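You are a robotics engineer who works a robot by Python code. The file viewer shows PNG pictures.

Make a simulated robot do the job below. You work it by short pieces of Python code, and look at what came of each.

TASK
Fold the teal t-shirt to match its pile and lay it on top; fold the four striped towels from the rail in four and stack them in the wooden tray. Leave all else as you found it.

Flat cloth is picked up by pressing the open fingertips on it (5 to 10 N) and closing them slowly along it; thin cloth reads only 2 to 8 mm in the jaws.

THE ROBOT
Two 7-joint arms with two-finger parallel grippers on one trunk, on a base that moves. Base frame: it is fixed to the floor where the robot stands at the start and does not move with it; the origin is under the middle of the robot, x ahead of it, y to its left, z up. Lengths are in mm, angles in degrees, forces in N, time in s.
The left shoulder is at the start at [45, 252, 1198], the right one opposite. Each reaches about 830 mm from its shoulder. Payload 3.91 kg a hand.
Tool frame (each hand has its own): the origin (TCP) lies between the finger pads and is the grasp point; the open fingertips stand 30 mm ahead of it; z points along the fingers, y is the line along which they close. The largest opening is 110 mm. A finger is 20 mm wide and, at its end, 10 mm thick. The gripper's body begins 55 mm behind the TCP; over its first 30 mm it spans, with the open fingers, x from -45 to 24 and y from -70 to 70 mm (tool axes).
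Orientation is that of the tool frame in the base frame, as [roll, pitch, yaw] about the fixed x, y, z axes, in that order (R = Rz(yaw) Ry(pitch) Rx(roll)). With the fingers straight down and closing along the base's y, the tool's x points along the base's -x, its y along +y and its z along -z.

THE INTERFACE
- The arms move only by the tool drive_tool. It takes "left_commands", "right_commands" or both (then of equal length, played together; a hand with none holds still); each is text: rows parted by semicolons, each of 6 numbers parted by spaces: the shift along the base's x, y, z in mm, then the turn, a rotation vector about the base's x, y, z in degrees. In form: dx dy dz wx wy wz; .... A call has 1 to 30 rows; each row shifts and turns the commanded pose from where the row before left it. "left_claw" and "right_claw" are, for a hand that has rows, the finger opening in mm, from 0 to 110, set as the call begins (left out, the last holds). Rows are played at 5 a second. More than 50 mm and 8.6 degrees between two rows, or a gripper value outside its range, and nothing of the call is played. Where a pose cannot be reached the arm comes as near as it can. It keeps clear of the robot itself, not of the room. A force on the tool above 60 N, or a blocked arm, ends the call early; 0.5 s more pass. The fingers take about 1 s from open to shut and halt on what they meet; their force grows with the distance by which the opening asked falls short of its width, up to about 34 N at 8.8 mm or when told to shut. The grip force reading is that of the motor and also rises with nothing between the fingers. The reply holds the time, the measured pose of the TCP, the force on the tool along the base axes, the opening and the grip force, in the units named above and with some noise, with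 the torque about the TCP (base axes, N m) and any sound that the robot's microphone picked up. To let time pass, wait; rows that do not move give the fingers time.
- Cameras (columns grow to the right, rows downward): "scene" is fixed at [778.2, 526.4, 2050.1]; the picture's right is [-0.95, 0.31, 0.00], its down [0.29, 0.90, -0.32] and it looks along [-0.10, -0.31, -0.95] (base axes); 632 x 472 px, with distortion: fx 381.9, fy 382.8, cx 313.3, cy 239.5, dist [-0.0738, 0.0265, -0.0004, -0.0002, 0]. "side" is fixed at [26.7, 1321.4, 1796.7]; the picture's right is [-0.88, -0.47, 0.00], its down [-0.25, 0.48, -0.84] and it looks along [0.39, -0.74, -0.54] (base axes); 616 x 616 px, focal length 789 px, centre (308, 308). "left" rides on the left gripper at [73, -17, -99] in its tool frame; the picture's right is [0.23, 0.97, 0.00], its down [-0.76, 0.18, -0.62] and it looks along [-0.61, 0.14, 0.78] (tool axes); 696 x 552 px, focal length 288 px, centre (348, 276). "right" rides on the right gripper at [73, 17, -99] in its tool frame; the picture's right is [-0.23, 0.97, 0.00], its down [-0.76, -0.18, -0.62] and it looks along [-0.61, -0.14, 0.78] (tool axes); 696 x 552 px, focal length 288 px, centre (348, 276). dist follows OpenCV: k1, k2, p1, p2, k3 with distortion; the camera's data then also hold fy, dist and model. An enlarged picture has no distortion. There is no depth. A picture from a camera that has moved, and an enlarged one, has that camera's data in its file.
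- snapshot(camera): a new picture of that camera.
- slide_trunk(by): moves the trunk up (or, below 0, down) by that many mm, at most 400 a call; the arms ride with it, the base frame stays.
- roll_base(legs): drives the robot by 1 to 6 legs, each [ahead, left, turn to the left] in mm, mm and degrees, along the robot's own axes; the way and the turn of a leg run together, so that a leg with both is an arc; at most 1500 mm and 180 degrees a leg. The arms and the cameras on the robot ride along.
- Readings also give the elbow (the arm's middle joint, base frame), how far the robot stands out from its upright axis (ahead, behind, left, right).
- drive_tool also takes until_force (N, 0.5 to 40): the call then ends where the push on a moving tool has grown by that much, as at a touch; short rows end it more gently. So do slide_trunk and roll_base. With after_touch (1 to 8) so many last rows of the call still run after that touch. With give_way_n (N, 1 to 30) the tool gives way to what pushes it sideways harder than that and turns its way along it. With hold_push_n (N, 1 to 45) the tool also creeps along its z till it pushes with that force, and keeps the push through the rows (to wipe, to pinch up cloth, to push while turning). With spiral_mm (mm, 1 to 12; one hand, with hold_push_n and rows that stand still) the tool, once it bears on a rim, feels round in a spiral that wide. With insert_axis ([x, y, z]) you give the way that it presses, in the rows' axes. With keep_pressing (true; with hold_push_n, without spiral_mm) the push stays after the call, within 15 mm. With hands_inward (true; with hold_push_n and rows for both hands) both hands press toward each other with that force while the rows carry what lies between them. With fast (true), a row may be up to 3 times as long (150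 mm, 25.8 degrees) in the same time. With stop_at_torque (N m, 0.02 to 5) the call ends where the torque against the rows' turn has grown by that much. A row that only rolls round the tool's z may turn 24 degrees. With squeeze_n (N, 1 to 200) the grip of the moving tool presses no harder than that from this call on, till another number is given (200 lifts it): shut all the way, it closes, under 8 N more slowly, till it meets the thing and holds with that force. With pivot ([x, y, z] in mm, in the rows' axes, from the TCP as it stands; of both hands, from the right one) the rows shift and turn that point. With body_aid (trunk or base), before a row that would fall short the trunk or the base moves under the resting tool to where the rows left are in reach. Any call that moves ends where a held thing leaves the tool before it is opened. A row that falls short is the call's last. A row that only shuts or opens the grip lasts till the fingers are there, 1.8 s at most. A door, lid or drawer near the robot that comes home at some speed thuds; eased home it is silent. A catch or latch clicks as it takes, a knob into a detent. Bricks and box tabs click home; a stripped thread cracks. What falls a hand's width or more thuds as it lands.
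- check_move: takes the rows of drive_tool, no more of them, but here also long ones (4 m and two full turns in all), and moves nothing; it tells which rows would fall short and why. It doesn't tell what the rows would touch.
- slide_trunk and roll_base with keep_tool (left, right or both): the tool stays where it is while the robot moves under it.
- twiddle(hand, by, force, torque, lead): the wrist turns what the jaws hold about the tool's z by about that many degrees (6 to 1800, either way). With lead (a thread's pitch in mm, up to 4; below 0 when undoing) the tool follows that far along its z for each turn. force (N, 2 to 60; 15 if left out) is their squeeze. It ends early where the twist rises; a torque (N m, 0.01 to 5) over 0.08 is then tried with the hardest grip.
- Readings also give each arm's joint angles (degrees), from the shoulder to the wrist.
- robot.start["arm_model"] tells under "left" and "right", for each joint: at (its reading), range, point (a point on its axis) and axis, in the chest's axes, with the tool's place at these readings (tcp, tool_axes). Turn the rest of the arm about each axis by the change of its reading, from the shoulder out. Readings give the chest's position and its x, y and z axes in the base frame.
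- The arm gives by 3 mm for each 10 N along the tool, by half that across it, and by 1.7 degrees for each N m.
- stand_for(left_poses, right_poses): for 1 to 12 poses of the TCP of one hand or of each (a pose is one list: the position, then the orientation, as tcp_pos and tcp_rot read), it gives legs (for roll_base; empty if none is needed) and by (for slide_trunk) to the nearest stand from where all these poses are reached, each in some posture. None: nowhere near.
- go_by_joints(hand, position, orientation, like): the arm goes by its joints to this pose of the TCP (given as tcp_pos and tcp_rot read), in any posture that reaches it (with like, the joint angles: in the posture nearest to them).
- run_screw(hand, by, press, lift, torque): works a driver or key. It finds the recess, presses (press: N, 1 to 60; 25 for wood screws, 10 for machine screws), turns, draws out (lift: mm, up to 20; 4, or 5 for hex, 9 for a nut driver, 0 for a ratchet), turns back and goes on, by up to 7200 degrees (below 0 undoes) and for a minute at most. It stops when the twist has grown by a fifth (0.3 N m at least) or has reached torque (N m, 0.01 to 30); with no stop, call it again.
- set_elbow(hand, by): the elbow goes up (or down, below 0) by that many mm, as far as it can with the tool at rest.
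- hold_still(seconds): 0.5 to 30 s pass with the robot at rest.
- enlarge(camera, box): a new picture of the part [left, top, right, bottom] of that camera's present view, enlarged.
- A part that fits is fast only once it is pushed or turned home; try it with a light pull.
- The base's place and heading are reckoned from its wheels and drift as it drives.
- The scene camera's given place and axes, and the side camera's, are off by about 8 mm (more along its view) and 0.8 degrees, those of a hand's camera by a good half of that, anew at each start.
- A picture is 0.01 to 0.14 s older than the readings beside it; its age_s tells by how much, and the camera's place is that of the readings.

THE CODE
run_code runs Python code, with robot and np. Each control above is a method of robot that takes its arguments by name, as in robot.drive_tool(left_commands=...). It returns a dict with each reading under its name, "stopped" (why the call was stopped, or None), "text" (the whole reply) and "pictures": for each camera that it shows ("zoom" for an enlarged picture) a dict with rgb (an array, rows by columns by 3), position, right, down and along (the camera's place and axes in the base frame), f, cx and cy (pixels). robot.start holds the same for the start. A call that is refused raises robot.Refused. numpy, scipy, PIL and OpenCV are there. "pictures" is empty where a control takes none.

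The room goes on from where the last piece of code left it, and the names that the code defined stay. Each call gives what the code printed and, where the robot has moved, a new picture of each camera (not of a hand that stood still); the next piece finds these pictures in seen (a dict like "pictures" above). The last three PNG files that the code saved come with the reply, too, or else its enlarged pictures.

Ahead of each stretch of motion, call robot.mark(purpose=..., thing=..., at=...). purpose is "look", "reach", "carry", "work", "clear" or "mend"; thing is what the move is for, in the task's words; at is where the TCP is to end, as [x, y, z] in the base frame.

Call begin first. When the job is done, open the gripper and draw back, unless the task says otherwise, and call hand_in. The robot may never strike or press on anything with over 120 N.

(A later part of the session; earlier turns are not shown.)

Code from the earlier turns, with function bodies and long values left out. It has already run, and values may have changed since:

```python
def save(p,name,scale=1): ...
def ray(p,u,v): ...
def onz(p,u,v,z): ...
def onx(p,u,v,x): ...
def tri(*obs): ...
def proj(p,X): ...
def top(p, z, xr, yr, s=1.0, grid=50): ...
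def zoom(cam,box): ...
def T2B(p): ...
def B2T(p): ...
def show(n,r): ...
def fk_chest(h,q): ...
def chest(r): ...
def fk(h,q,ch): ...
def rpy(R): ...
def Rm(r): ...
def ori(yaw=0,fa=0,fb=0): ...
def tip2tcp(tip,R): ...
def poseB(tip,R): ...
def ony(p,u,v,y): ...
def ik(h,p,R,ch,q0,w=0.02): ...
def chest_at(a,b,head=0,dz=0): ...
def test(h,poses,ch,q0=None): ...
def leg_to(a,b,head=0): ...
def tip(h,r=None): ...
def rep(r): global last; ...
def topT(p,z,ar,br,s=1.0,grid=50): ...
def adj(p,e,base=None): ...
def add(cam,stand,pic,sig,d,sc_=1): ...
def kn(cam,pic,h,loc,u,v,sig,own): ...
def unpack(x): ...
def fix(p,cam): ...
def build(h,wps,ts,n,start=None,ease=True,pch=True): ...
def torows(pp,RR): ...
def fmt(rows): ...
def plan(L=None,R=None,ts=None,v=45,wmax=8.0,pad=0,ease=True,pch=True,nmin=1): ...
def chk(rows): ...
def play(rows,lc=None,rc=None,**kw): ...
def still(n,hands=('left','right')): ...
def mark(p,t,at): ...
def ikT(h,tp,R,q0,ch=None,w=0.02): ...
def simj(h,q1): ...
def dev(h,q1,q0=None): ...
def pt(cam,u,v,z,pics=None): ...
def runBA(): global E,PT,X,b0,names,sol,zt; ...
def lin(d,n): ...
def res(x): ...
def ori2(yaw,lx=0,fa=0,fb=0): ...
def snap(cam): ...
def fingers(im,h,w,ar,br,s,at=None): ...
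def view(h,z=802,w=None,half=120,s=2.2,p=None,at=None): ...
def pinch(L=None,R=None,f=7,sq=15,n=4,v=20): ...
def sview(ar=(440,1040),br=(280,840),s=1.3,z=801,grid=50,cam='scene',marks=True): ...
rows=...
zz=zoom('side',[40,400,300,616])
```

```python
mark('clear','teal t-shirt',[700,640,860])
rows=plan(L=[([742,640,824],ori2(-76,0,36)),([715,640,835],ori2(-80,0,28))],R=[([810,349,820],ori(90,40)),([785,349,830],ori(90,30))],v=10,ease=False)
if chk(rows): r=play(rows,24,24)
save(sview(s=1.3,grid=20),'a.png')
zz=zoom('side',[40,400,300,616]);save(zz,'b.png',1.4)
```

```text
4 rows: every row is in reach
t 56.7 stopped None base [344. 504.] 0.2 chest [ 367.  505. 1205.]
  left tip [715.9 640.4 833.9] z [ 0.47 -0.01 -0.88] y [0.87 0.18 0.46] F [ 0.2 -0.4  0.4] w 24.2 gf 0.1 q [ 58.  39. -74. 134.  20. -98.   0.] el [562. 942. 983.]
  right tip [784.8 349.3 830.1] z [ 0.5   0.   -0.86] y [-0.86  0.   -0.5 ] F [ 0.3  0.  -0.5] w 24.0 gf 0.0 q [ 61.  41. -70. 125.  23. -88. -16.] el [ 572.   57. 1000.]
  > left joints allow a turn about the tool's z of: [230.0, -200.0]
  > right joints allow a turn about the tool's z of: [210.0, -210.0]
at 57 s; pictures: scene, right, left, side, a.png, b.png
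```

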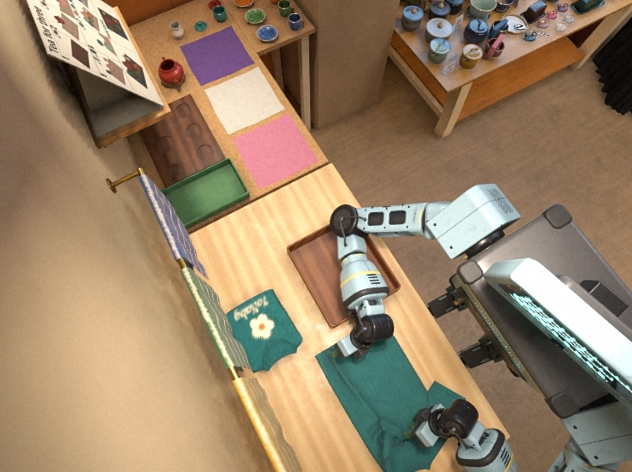

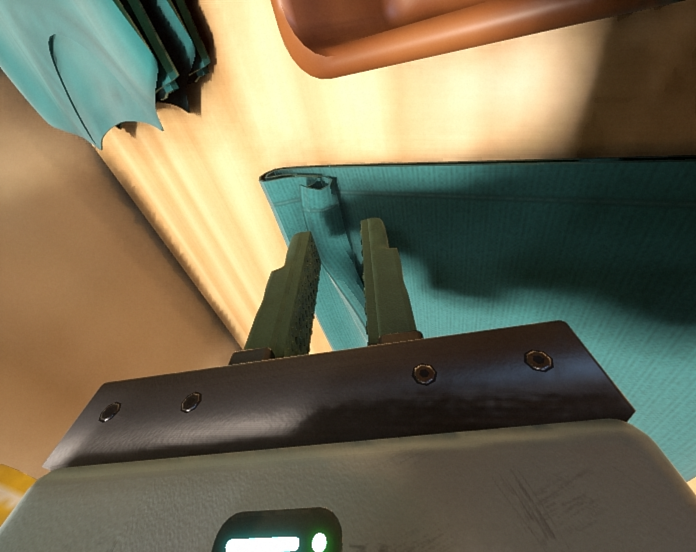

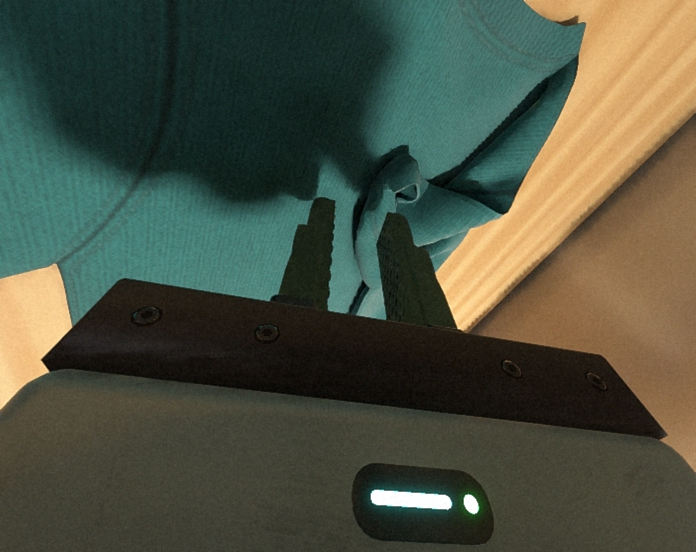

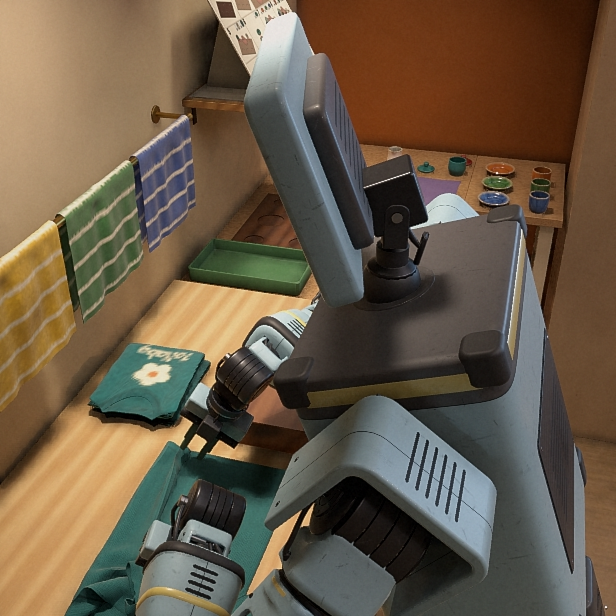

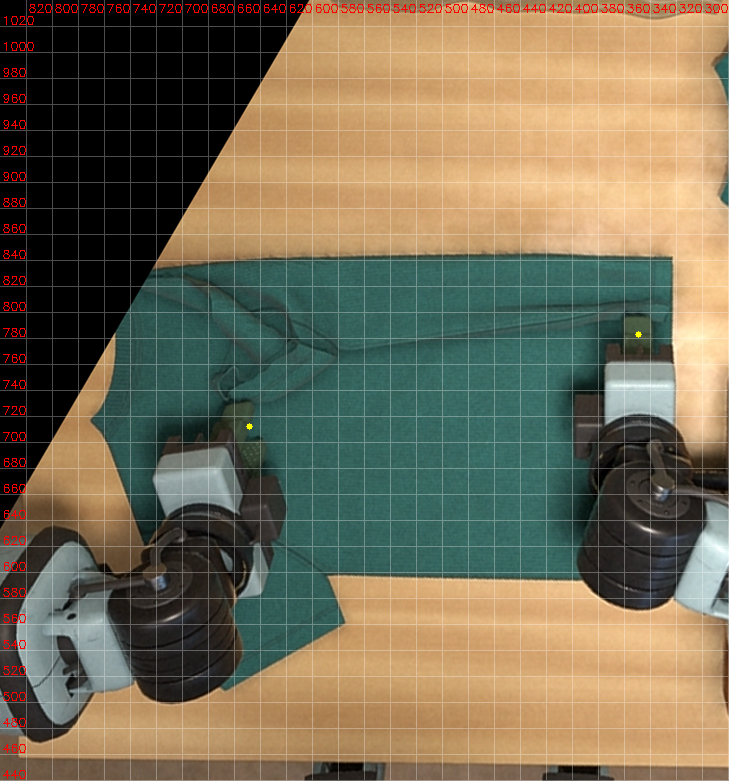

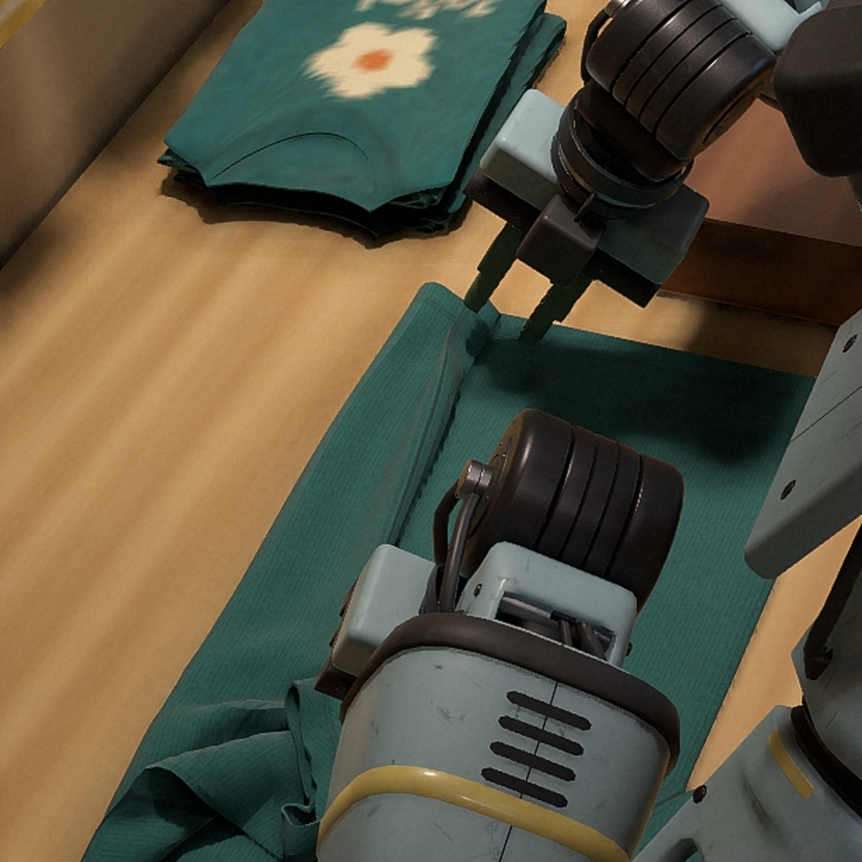

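```python
za1=zoom('scene',[350,385,440,472]);save(za1,'a.png',1.5)
za2=zoom('left',[300,0,620,320]);save(za2,'b.png',1.4)
za3=zoom('right',[240,140,400,260]);save(za3,'c.png',1.2)
```

```text
at 57 s; pictures: a.png, b.png, c.png
```

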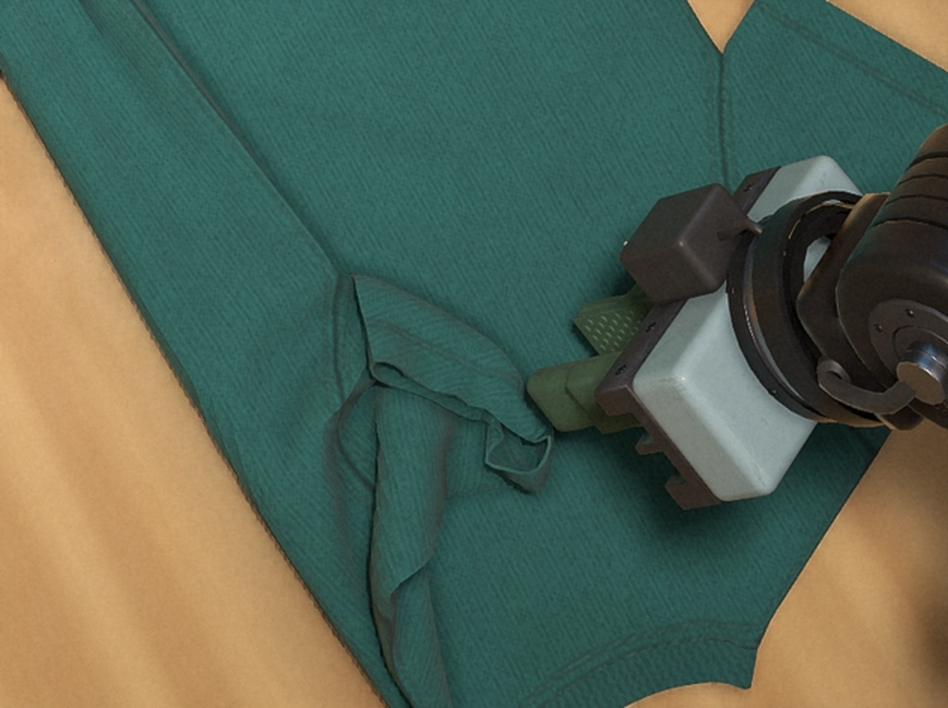

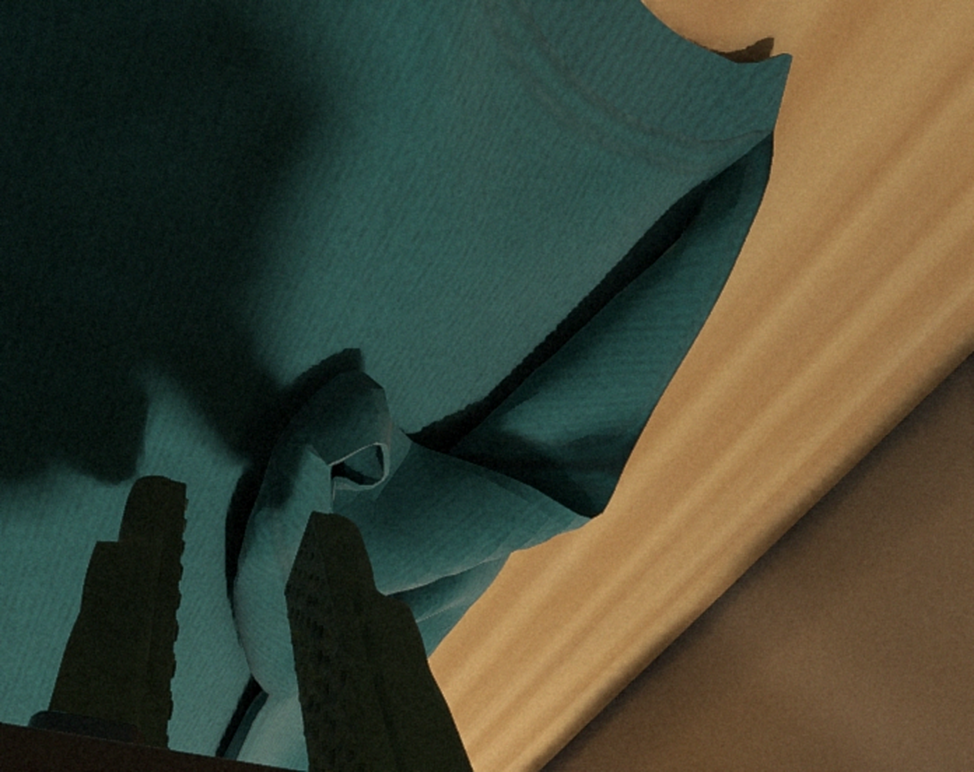

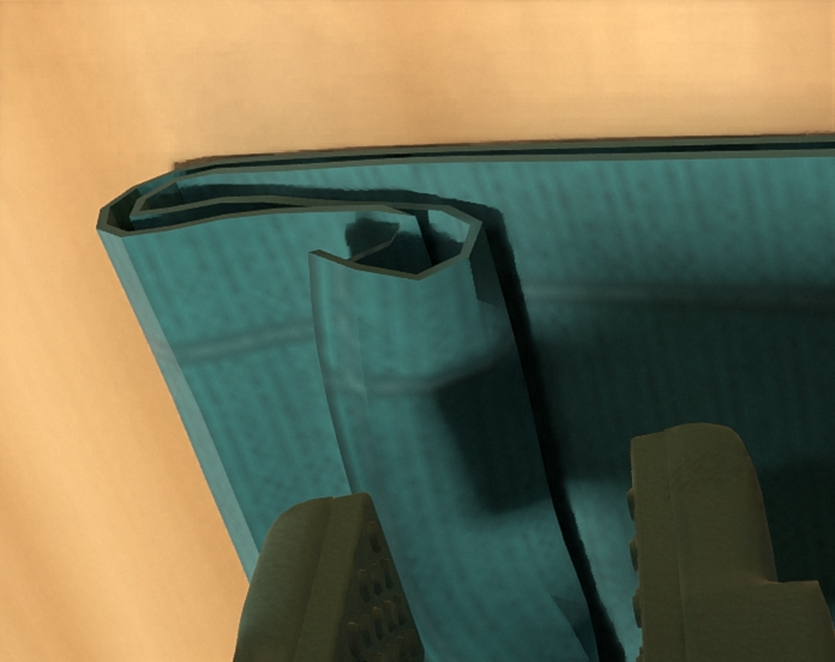

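```python
def triT(*o):
    X,e=tri(*o);return B2T(X).round(1),e
fa1,fa2=fix(za1,'scene'),fix(za2,'left')
print('loop',triT((fa1,520/1.5,458/1.5),(fa2,362/1.4,465/1.4)))
print('loop tip',triT((fa1,533/1.5,492/1.5),(fa2,360/1.4,352/1.4)))
print('shoulder',triT((fa1,385/1.5,600/1.5),(fa2,600/1.4,518/1.4)))
zsd=fix(zoom('side',[60,540,180,616]),'side');save(zsd,'b.png',1.4)
save(sview(ar=(680,860),br=(560,760),s=4,z=810,grid=20),'a.png')
```

```text
loop (array([747.9, 658.9, 824.5]), [2.1, 2.1])
loop tip (array([748.8, 676.1, 805.4]), [1.3, 1.3])
shoulder (array([817.7, 666. , 843.9]), [3.0, 3.0])
at 57 s; pictures: b.png, a.png
```

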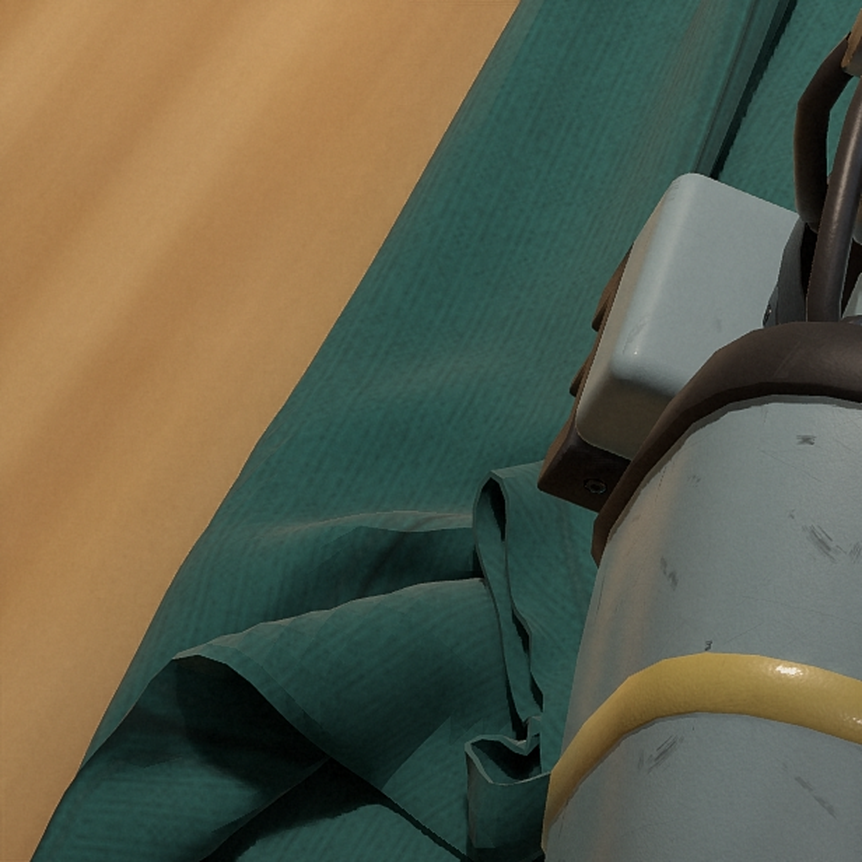

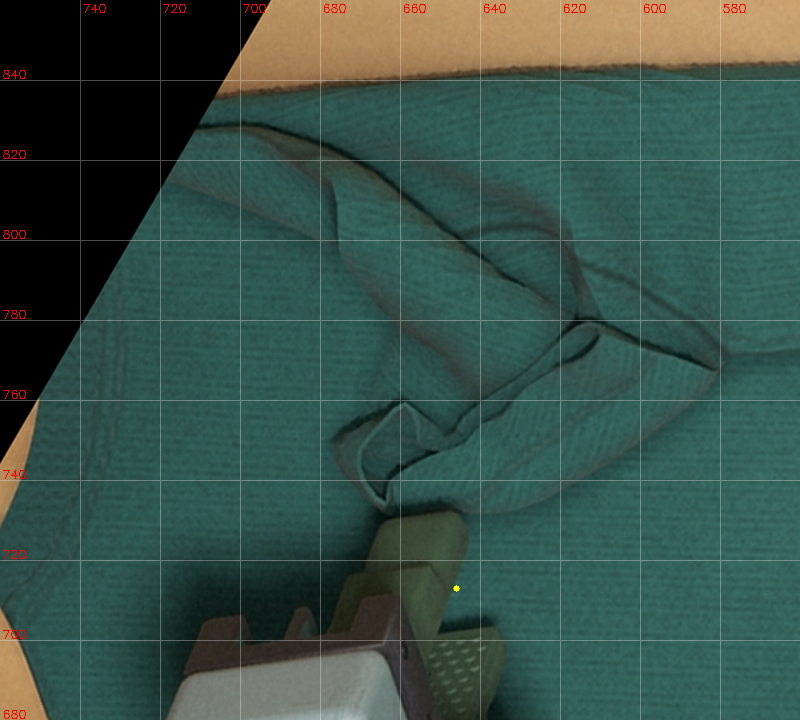

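```python
mark('mend','teal t-shirt',[748,661,840])
rows=plan(L=[([730,650,848],ori2(-72,0,16)),([747,661,838],ori2(-65,0,4)),([748,661,811],ori2(-65,0,0))],v=22)
if chk(rows):
    r=play(rows,40)
    save(zoom('left',[220,100,500,320]),'a.png')
    r=play(still(3,('left',)),0,squeeze_n=15)
```

```text
7 rows: every row is in reach
t 58.5 stopped None base [344. 504.] 0.2 chest [ 367.  505. 1205.]
  left tip [747.3 661.1 810.8] z [-0.01 -0.   -1.  ] y [ 0.91  0.42 -0.01] F [0.3 0.3 0.2] w 40.0 gf 0.1 q [  61.   34.  -60.  111.   53. -101.   -2.] el [588. 922. 990.]
  right tip [785.  348.9 830.3] z [ 0.5   0.01 -0.86] y [-0.86  0.   -0.5 ] F [ 0.4  0.  -0.3] w 24.0 gf 0.1 q [ 61.  41. -70. 125.  23. -88. -16.] el [ 571.   57. 1001.]
  > left joints allow a turn about the tool's z of: [180.0, -190.0]
t 61.3 stopped None base [344. 504.] 0.2 chest [ 367.  505. 1205.]
  left tip [747.1 661.1 811.2] z [-0.01 -0.   -1.  ] y [ 0.91  0.42 -0.01] F [0.1 0.1 0.5] w 3.1 gf 14.9 q [  61.   34.  -60.  112.   53. -101.   -2.] el [588. 922. 990.]
  right tip [785.  348.9 830.2] z [ 0.5   0.01 -0.86] y [-0.86  0.   -0.5 ] F [ 0.3 -0.1 -0.4] w 24.0 gf 0.1 q [ 61.  41. -70. 125.  23. -88. -16.] el [ 571.   57. 1001.]
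  > left joints allow a turn about the tool's z of: [180.0, -190.0]
at 61 s; pictures: scene, left, side, a.png
```

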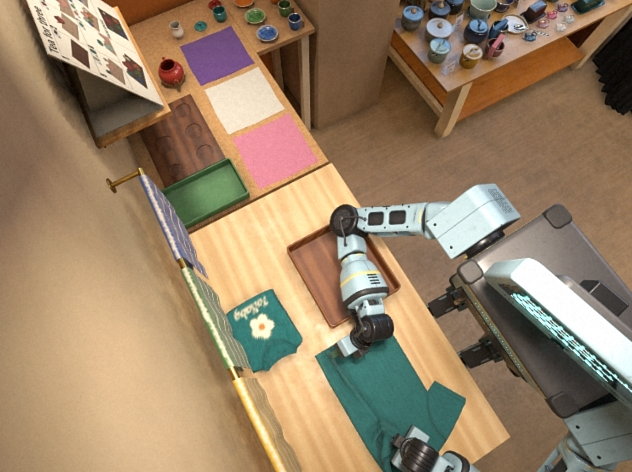

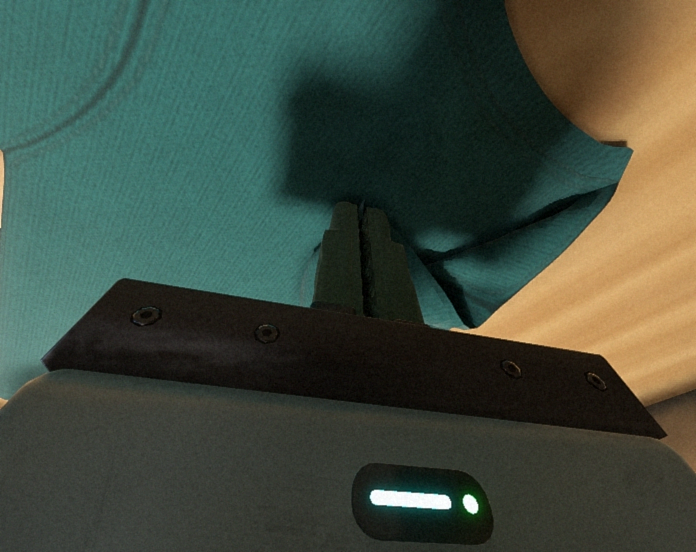

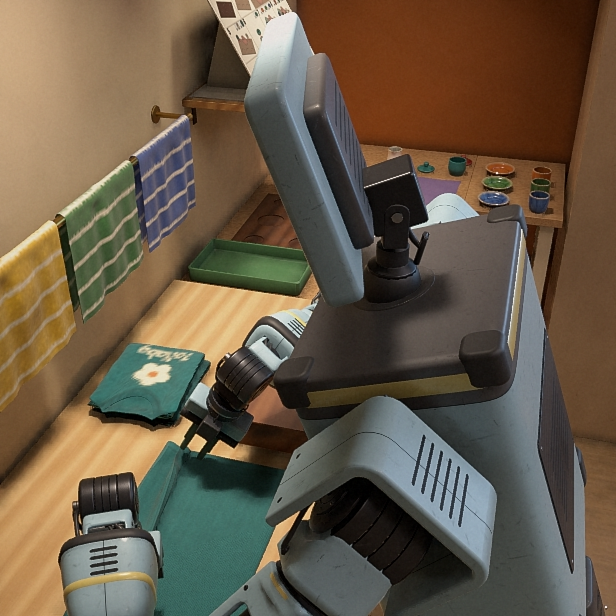

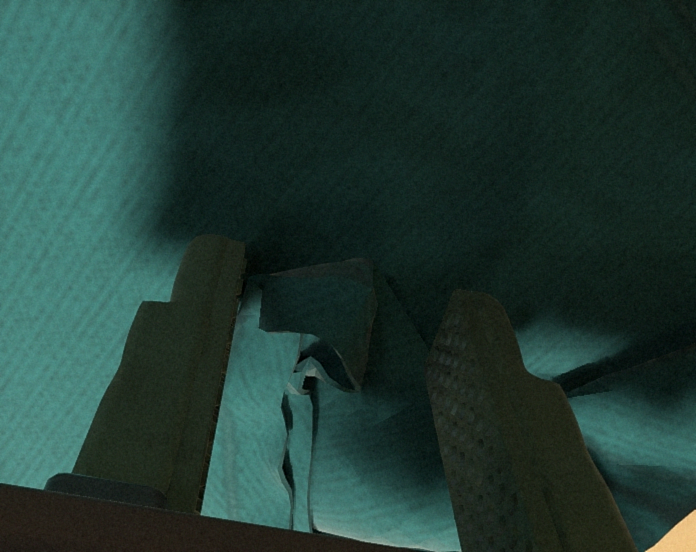

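```python
mark('mend','teal t-shirt',[672,668,836])
rows=plan(L=[([732,664,832],ori2(-65,0,14)),([705,668,830],ori2(-68,0,27)),([686,670,815],ori2(-72,0,35))],v=18)
if chk(rows): r=play(rows)
save(sview(ar=(560,880),br=(500,820),s=2.5,z=805,grid=20),'a.png')
zsd=fix(zoom('side',[40,480,240,616]),'side');save(zsd,'b.png',1.4)
```

```text
7 rows: every row is in reach
t 63.1 stopped None base [344. 504.] 0.2 chest [ 367.  505. 1205.]
  left tip [686.1 669.8 814.9] z [ 0.57  0.   -0.82] y [0.78 0.31 0.55] F [ 0.2 -0.7  0.5] w 3.1 gf 14.7 q [ 48.  46. -77. 139.   3. -93.   9.] el [513. 974. 978.]
  right tip [785.  348.9 830.3] z [ 0.5   0.   -0.86] y [-0.86  0.   -0.5 ] F [ 0.4  0.  -0.3] w 24.0 gf 0.0 q [ 61.  41. -70. 125.  23. -88. -16.] el [ 571.   57. 1001.]
  > left joints allow a turn about the tool's z of: [240.0, -210.0]
at 63 s; pictures: scene, left, side, a.png, b.png
```

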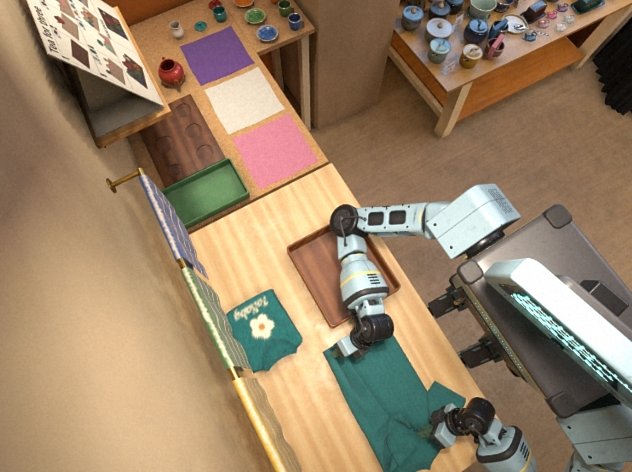

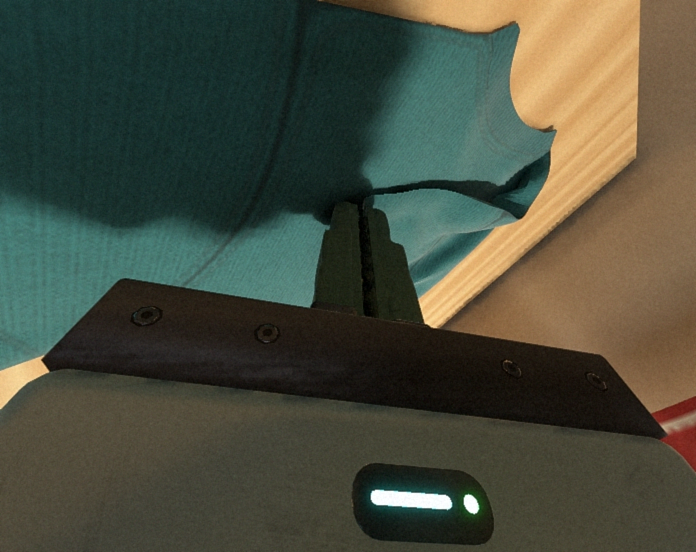

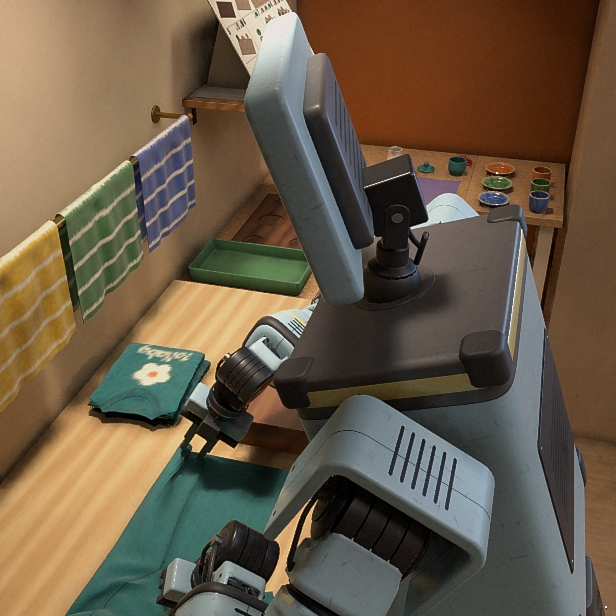

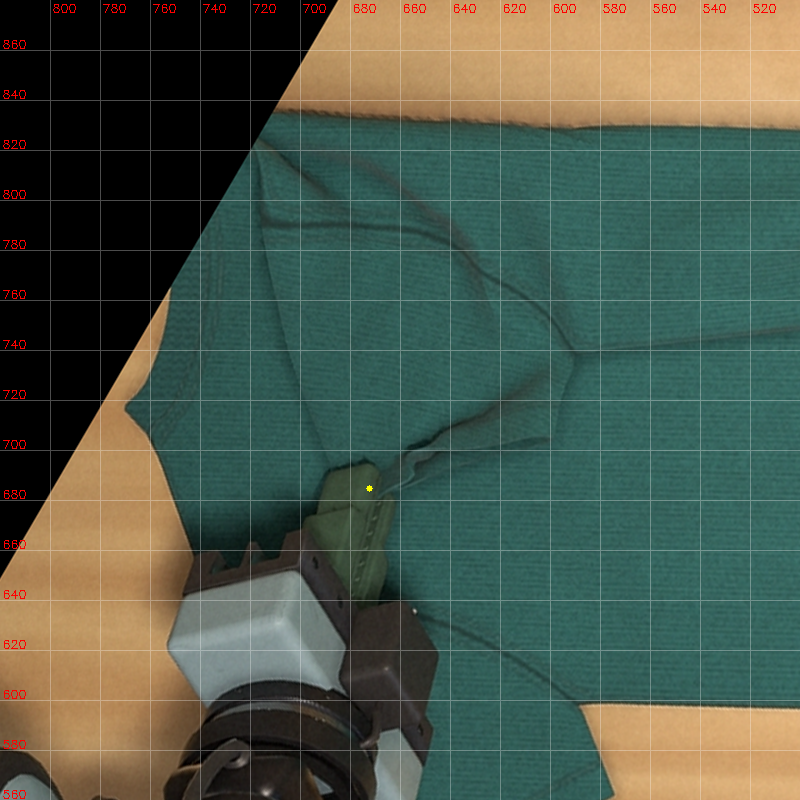

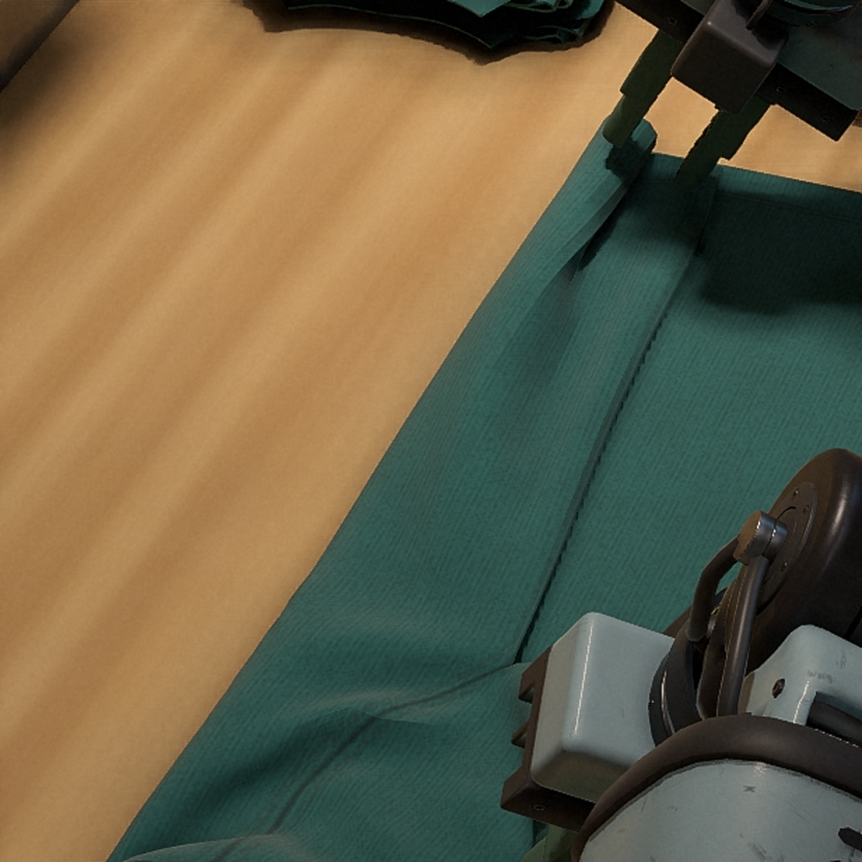

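```python
save(sview(ar=(480,900),br=(290,820),s=2,z=803,grid=20),'a.png')
save(zoom('right',[220,100,460,340]),'b.png',1.2)
save(zoom('side',[130,420,250,520]),'c.png',1.2)
```

```text
at 63 s; pictures: a.png, b.png, c.png
```

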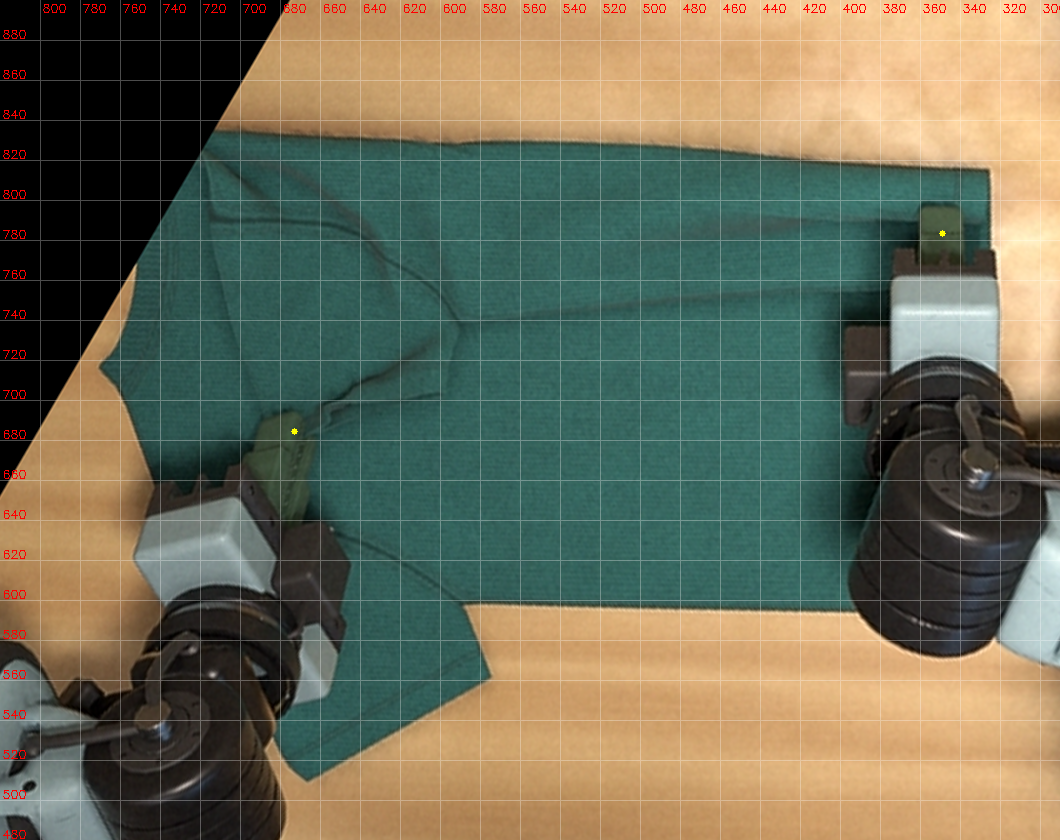

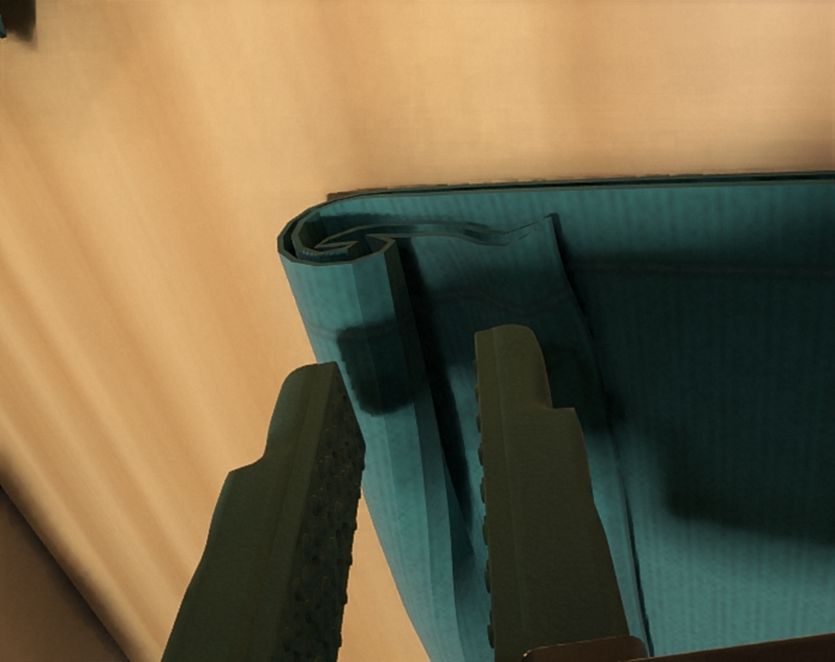

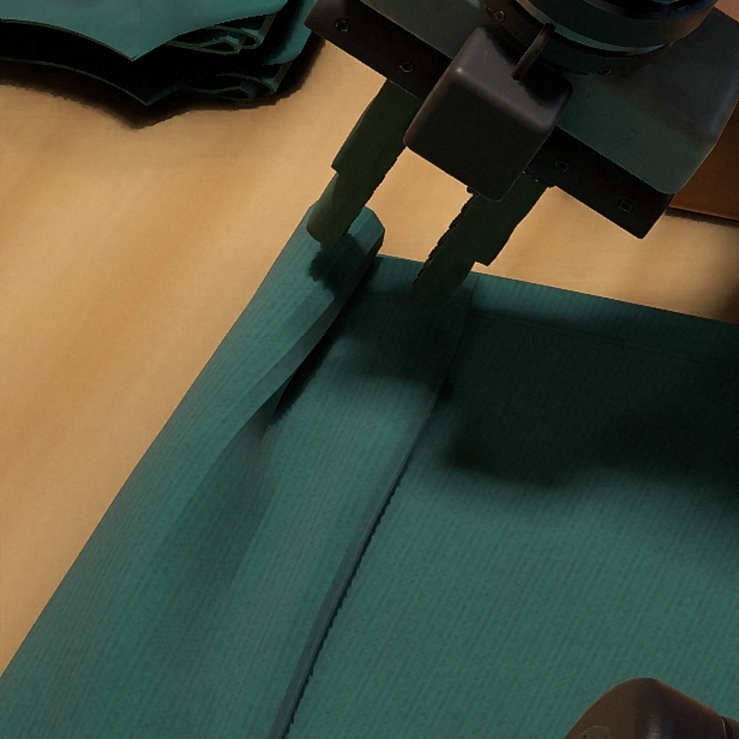

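```python
mark('mend','teal t-shirt',[830,352,836])
rows=plan(R=[([768,352,822],ori(90,22)),([772,352,810],ori(90,15)),([805,352,810],ori(90,15)),([842,352,811],ori(90,15)),([845,352,835],ori(90,10))],v=14)
if chk(rows): r=play(rows,None,0)
save(sview(ar=(480,900),br=(290,820),s=2,z=803,grid=20),'a.png')
save(zoom('right',[220,100,460,340]),'b.png',1.2)
```

```text
12 rows: every row is in reach
t 66.3 stopped None base [344. 504.] 0.2 chest [ 367.  505. 1206.]
  left tip [686.3 669.7 814.9] z [ 0.57  0.   -0.82] y [0.78 0.31 0.54] F [ 0.4 -0.8  0.6] w 3.1 gf 14.7 q [ 48.  46. -77. 139.   3. -93.   9.] el [513. 974. 979.]
  right tip [845.5 351.7 834.5] z [ 0.17 -0.   -0.99] y [-0.99 -0.   -0.17] F [-0.1  0.1 -0.1] w 0.0 gf 26.3 q [ 72.  31. -64. 100.  51. -93. -32.] el [ 629.  103. 1025.]
  > right joints allow a turn about the tool's z of: [260.0, -150.0]
at 66 s; pictures: scene, right, side, a.png, b.png
```

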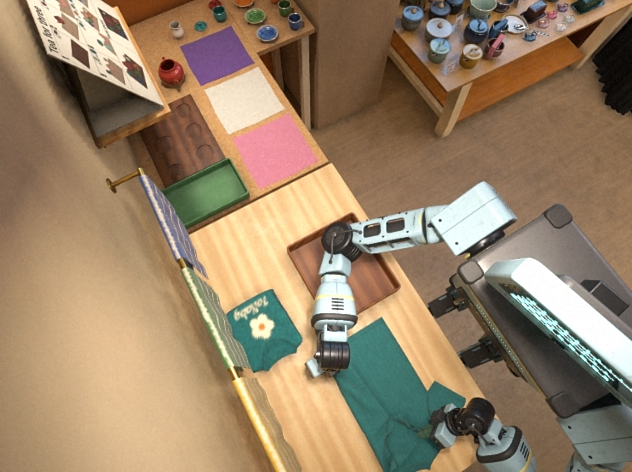

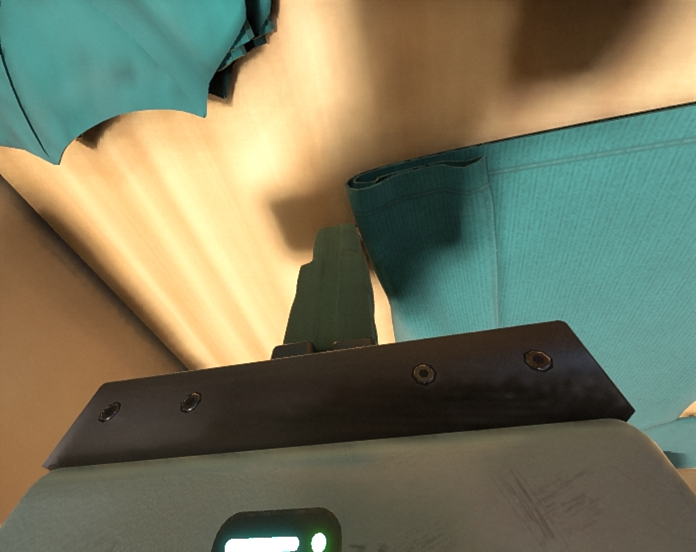

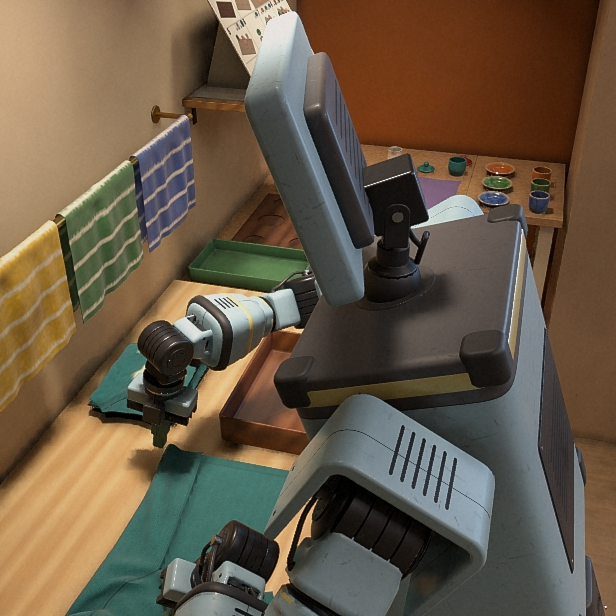

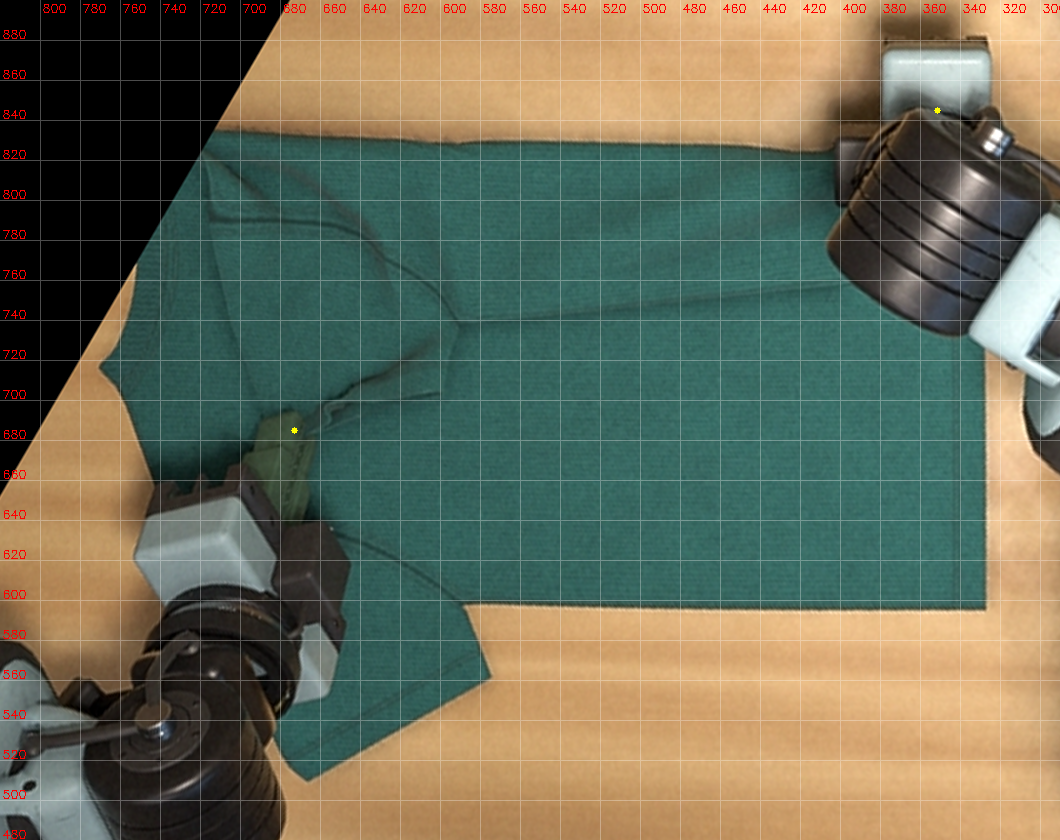

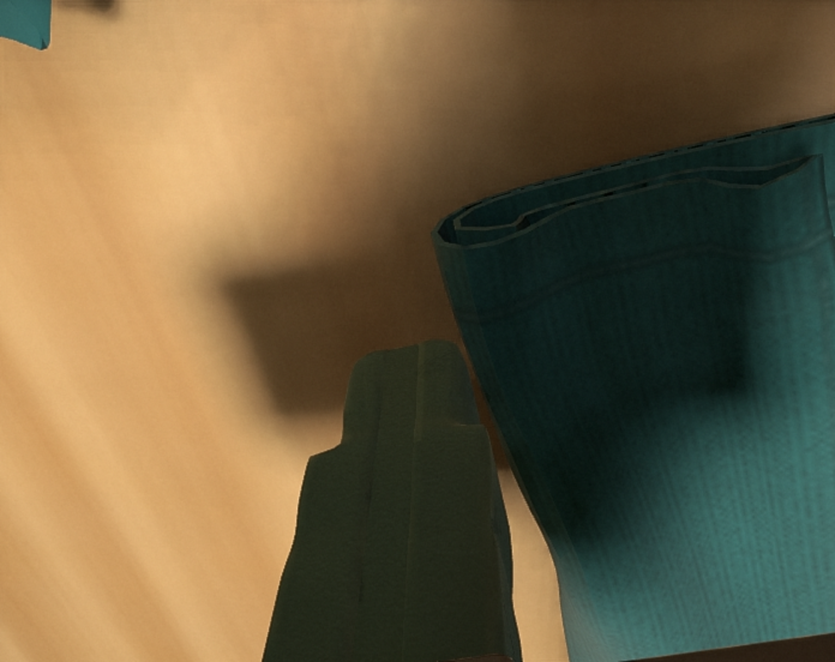

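```python
mark('mend','teal t-shirt',[985,666,850])
rows=plan(L=[([760,668,885],ori2(-80,0,22)),([850,667,930],ori2(-90,0,10)),([930,666,875],ori2(-100,0,12)),([992,664,820],ori2(-108,0,18))],
          R=[([860,351,845],ori(90,6)),([880,350,850],ori(90,3)),([895,349,848],ori(90,0)),([908,348,842],ori(90,0))],v=35)
if chk(rows): r=play(rows,None,24)
save(sview(ar=(480,1040),br=(290,820),s=1.6,z=803,grid=20),'a.png')
save(zoom('side',[0,420,250,616]),'c.png',1.2)
```

```text
13 rows: every row is in reach
t 69.3 stopped None base [344. 504.] 0.2 chest [ 367.  505. 1205.]
  left tip [992.1 664.5 820. ] z [ 0.31 -0.01 -0.95] y [ 0.9  -0.31  0.3 ] F [-0.2 -0.4  0.5] w 3.1 gf 15.0 q [ 81.  20. -67.  65.  49. -75. -66.] el [ 673.  844. 1051.]
  right tip [907.3 348.3 841.9] z [ 0.01  0.   -1.  ] y [-1.   -0.   -0.01] F [-0.4  0.2 -0.5] w 24.0 gf 0.2 q [ 79.  22. -63.  75.  59. -95. -46.] el [ 668.  152. 1049.]
  > left joints allow a turn about the tool's z of: [110.0, -280.0]
  > right joints allow a turn about the tool's z of: [260.0, -130.0]
at 69 s; pictures: scene, right, left, side, a.png, c.png
```

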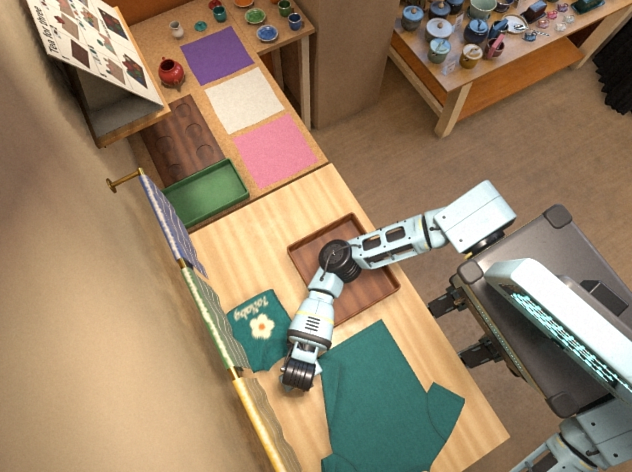

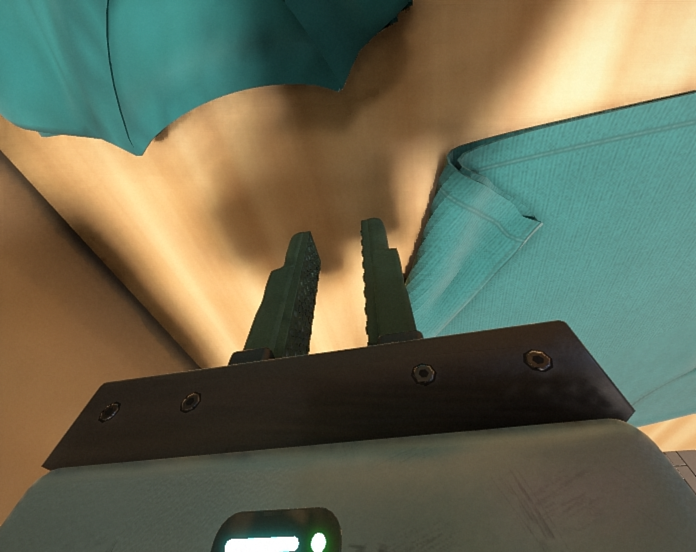

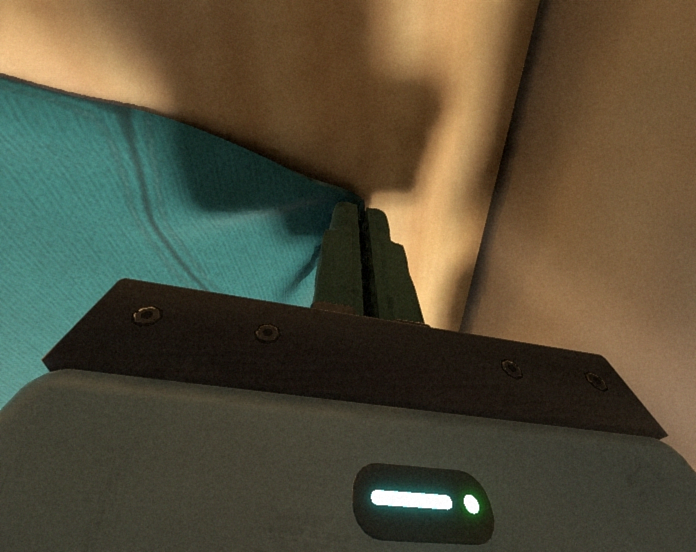

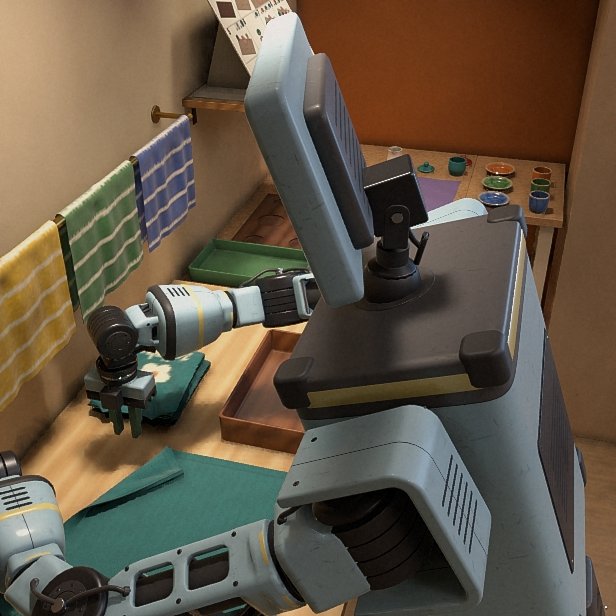

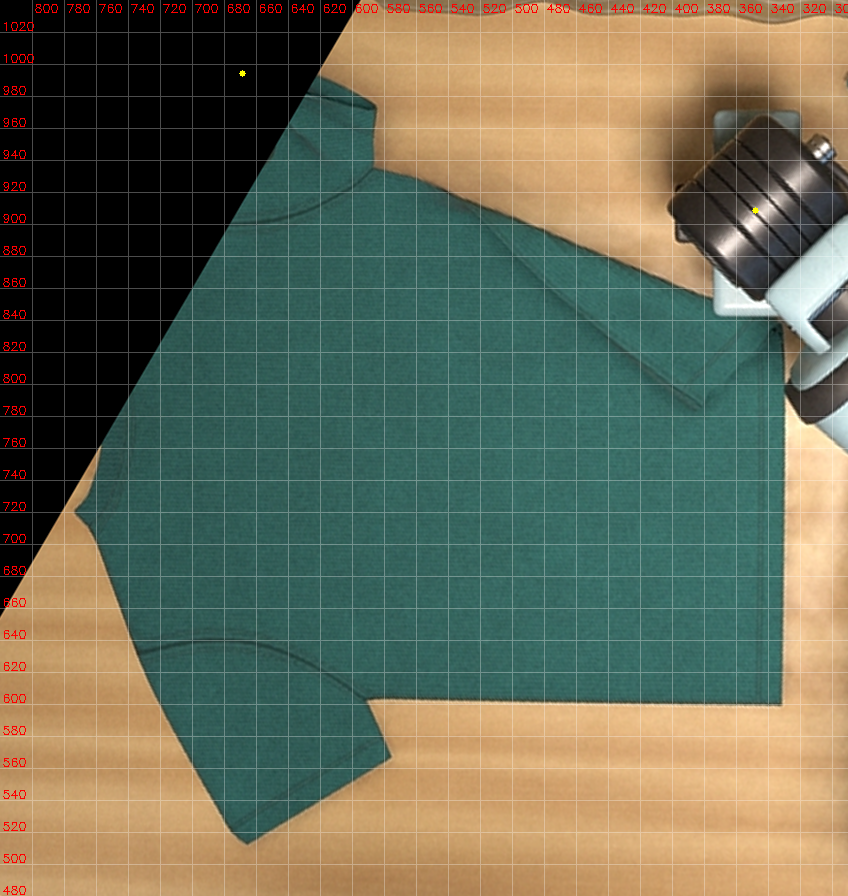

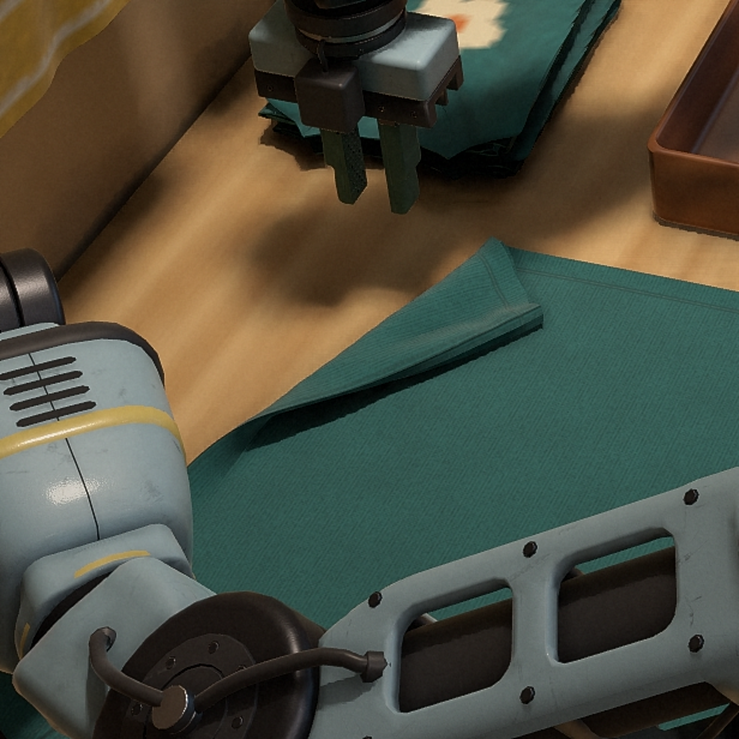

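```python
zA=fix(zoom('right',[420,130,580,280]),'right');zB=fix(zoom('side',[130,435,210,505]),'side');zC=fix(zoom('scene',[315,345,375,405]),'scene')
save(zA,'a.png');save(zB,'b.png');save(zC,'c.png')
```

```text
at 69 s; pictures: a.png, b.png, c.png
```

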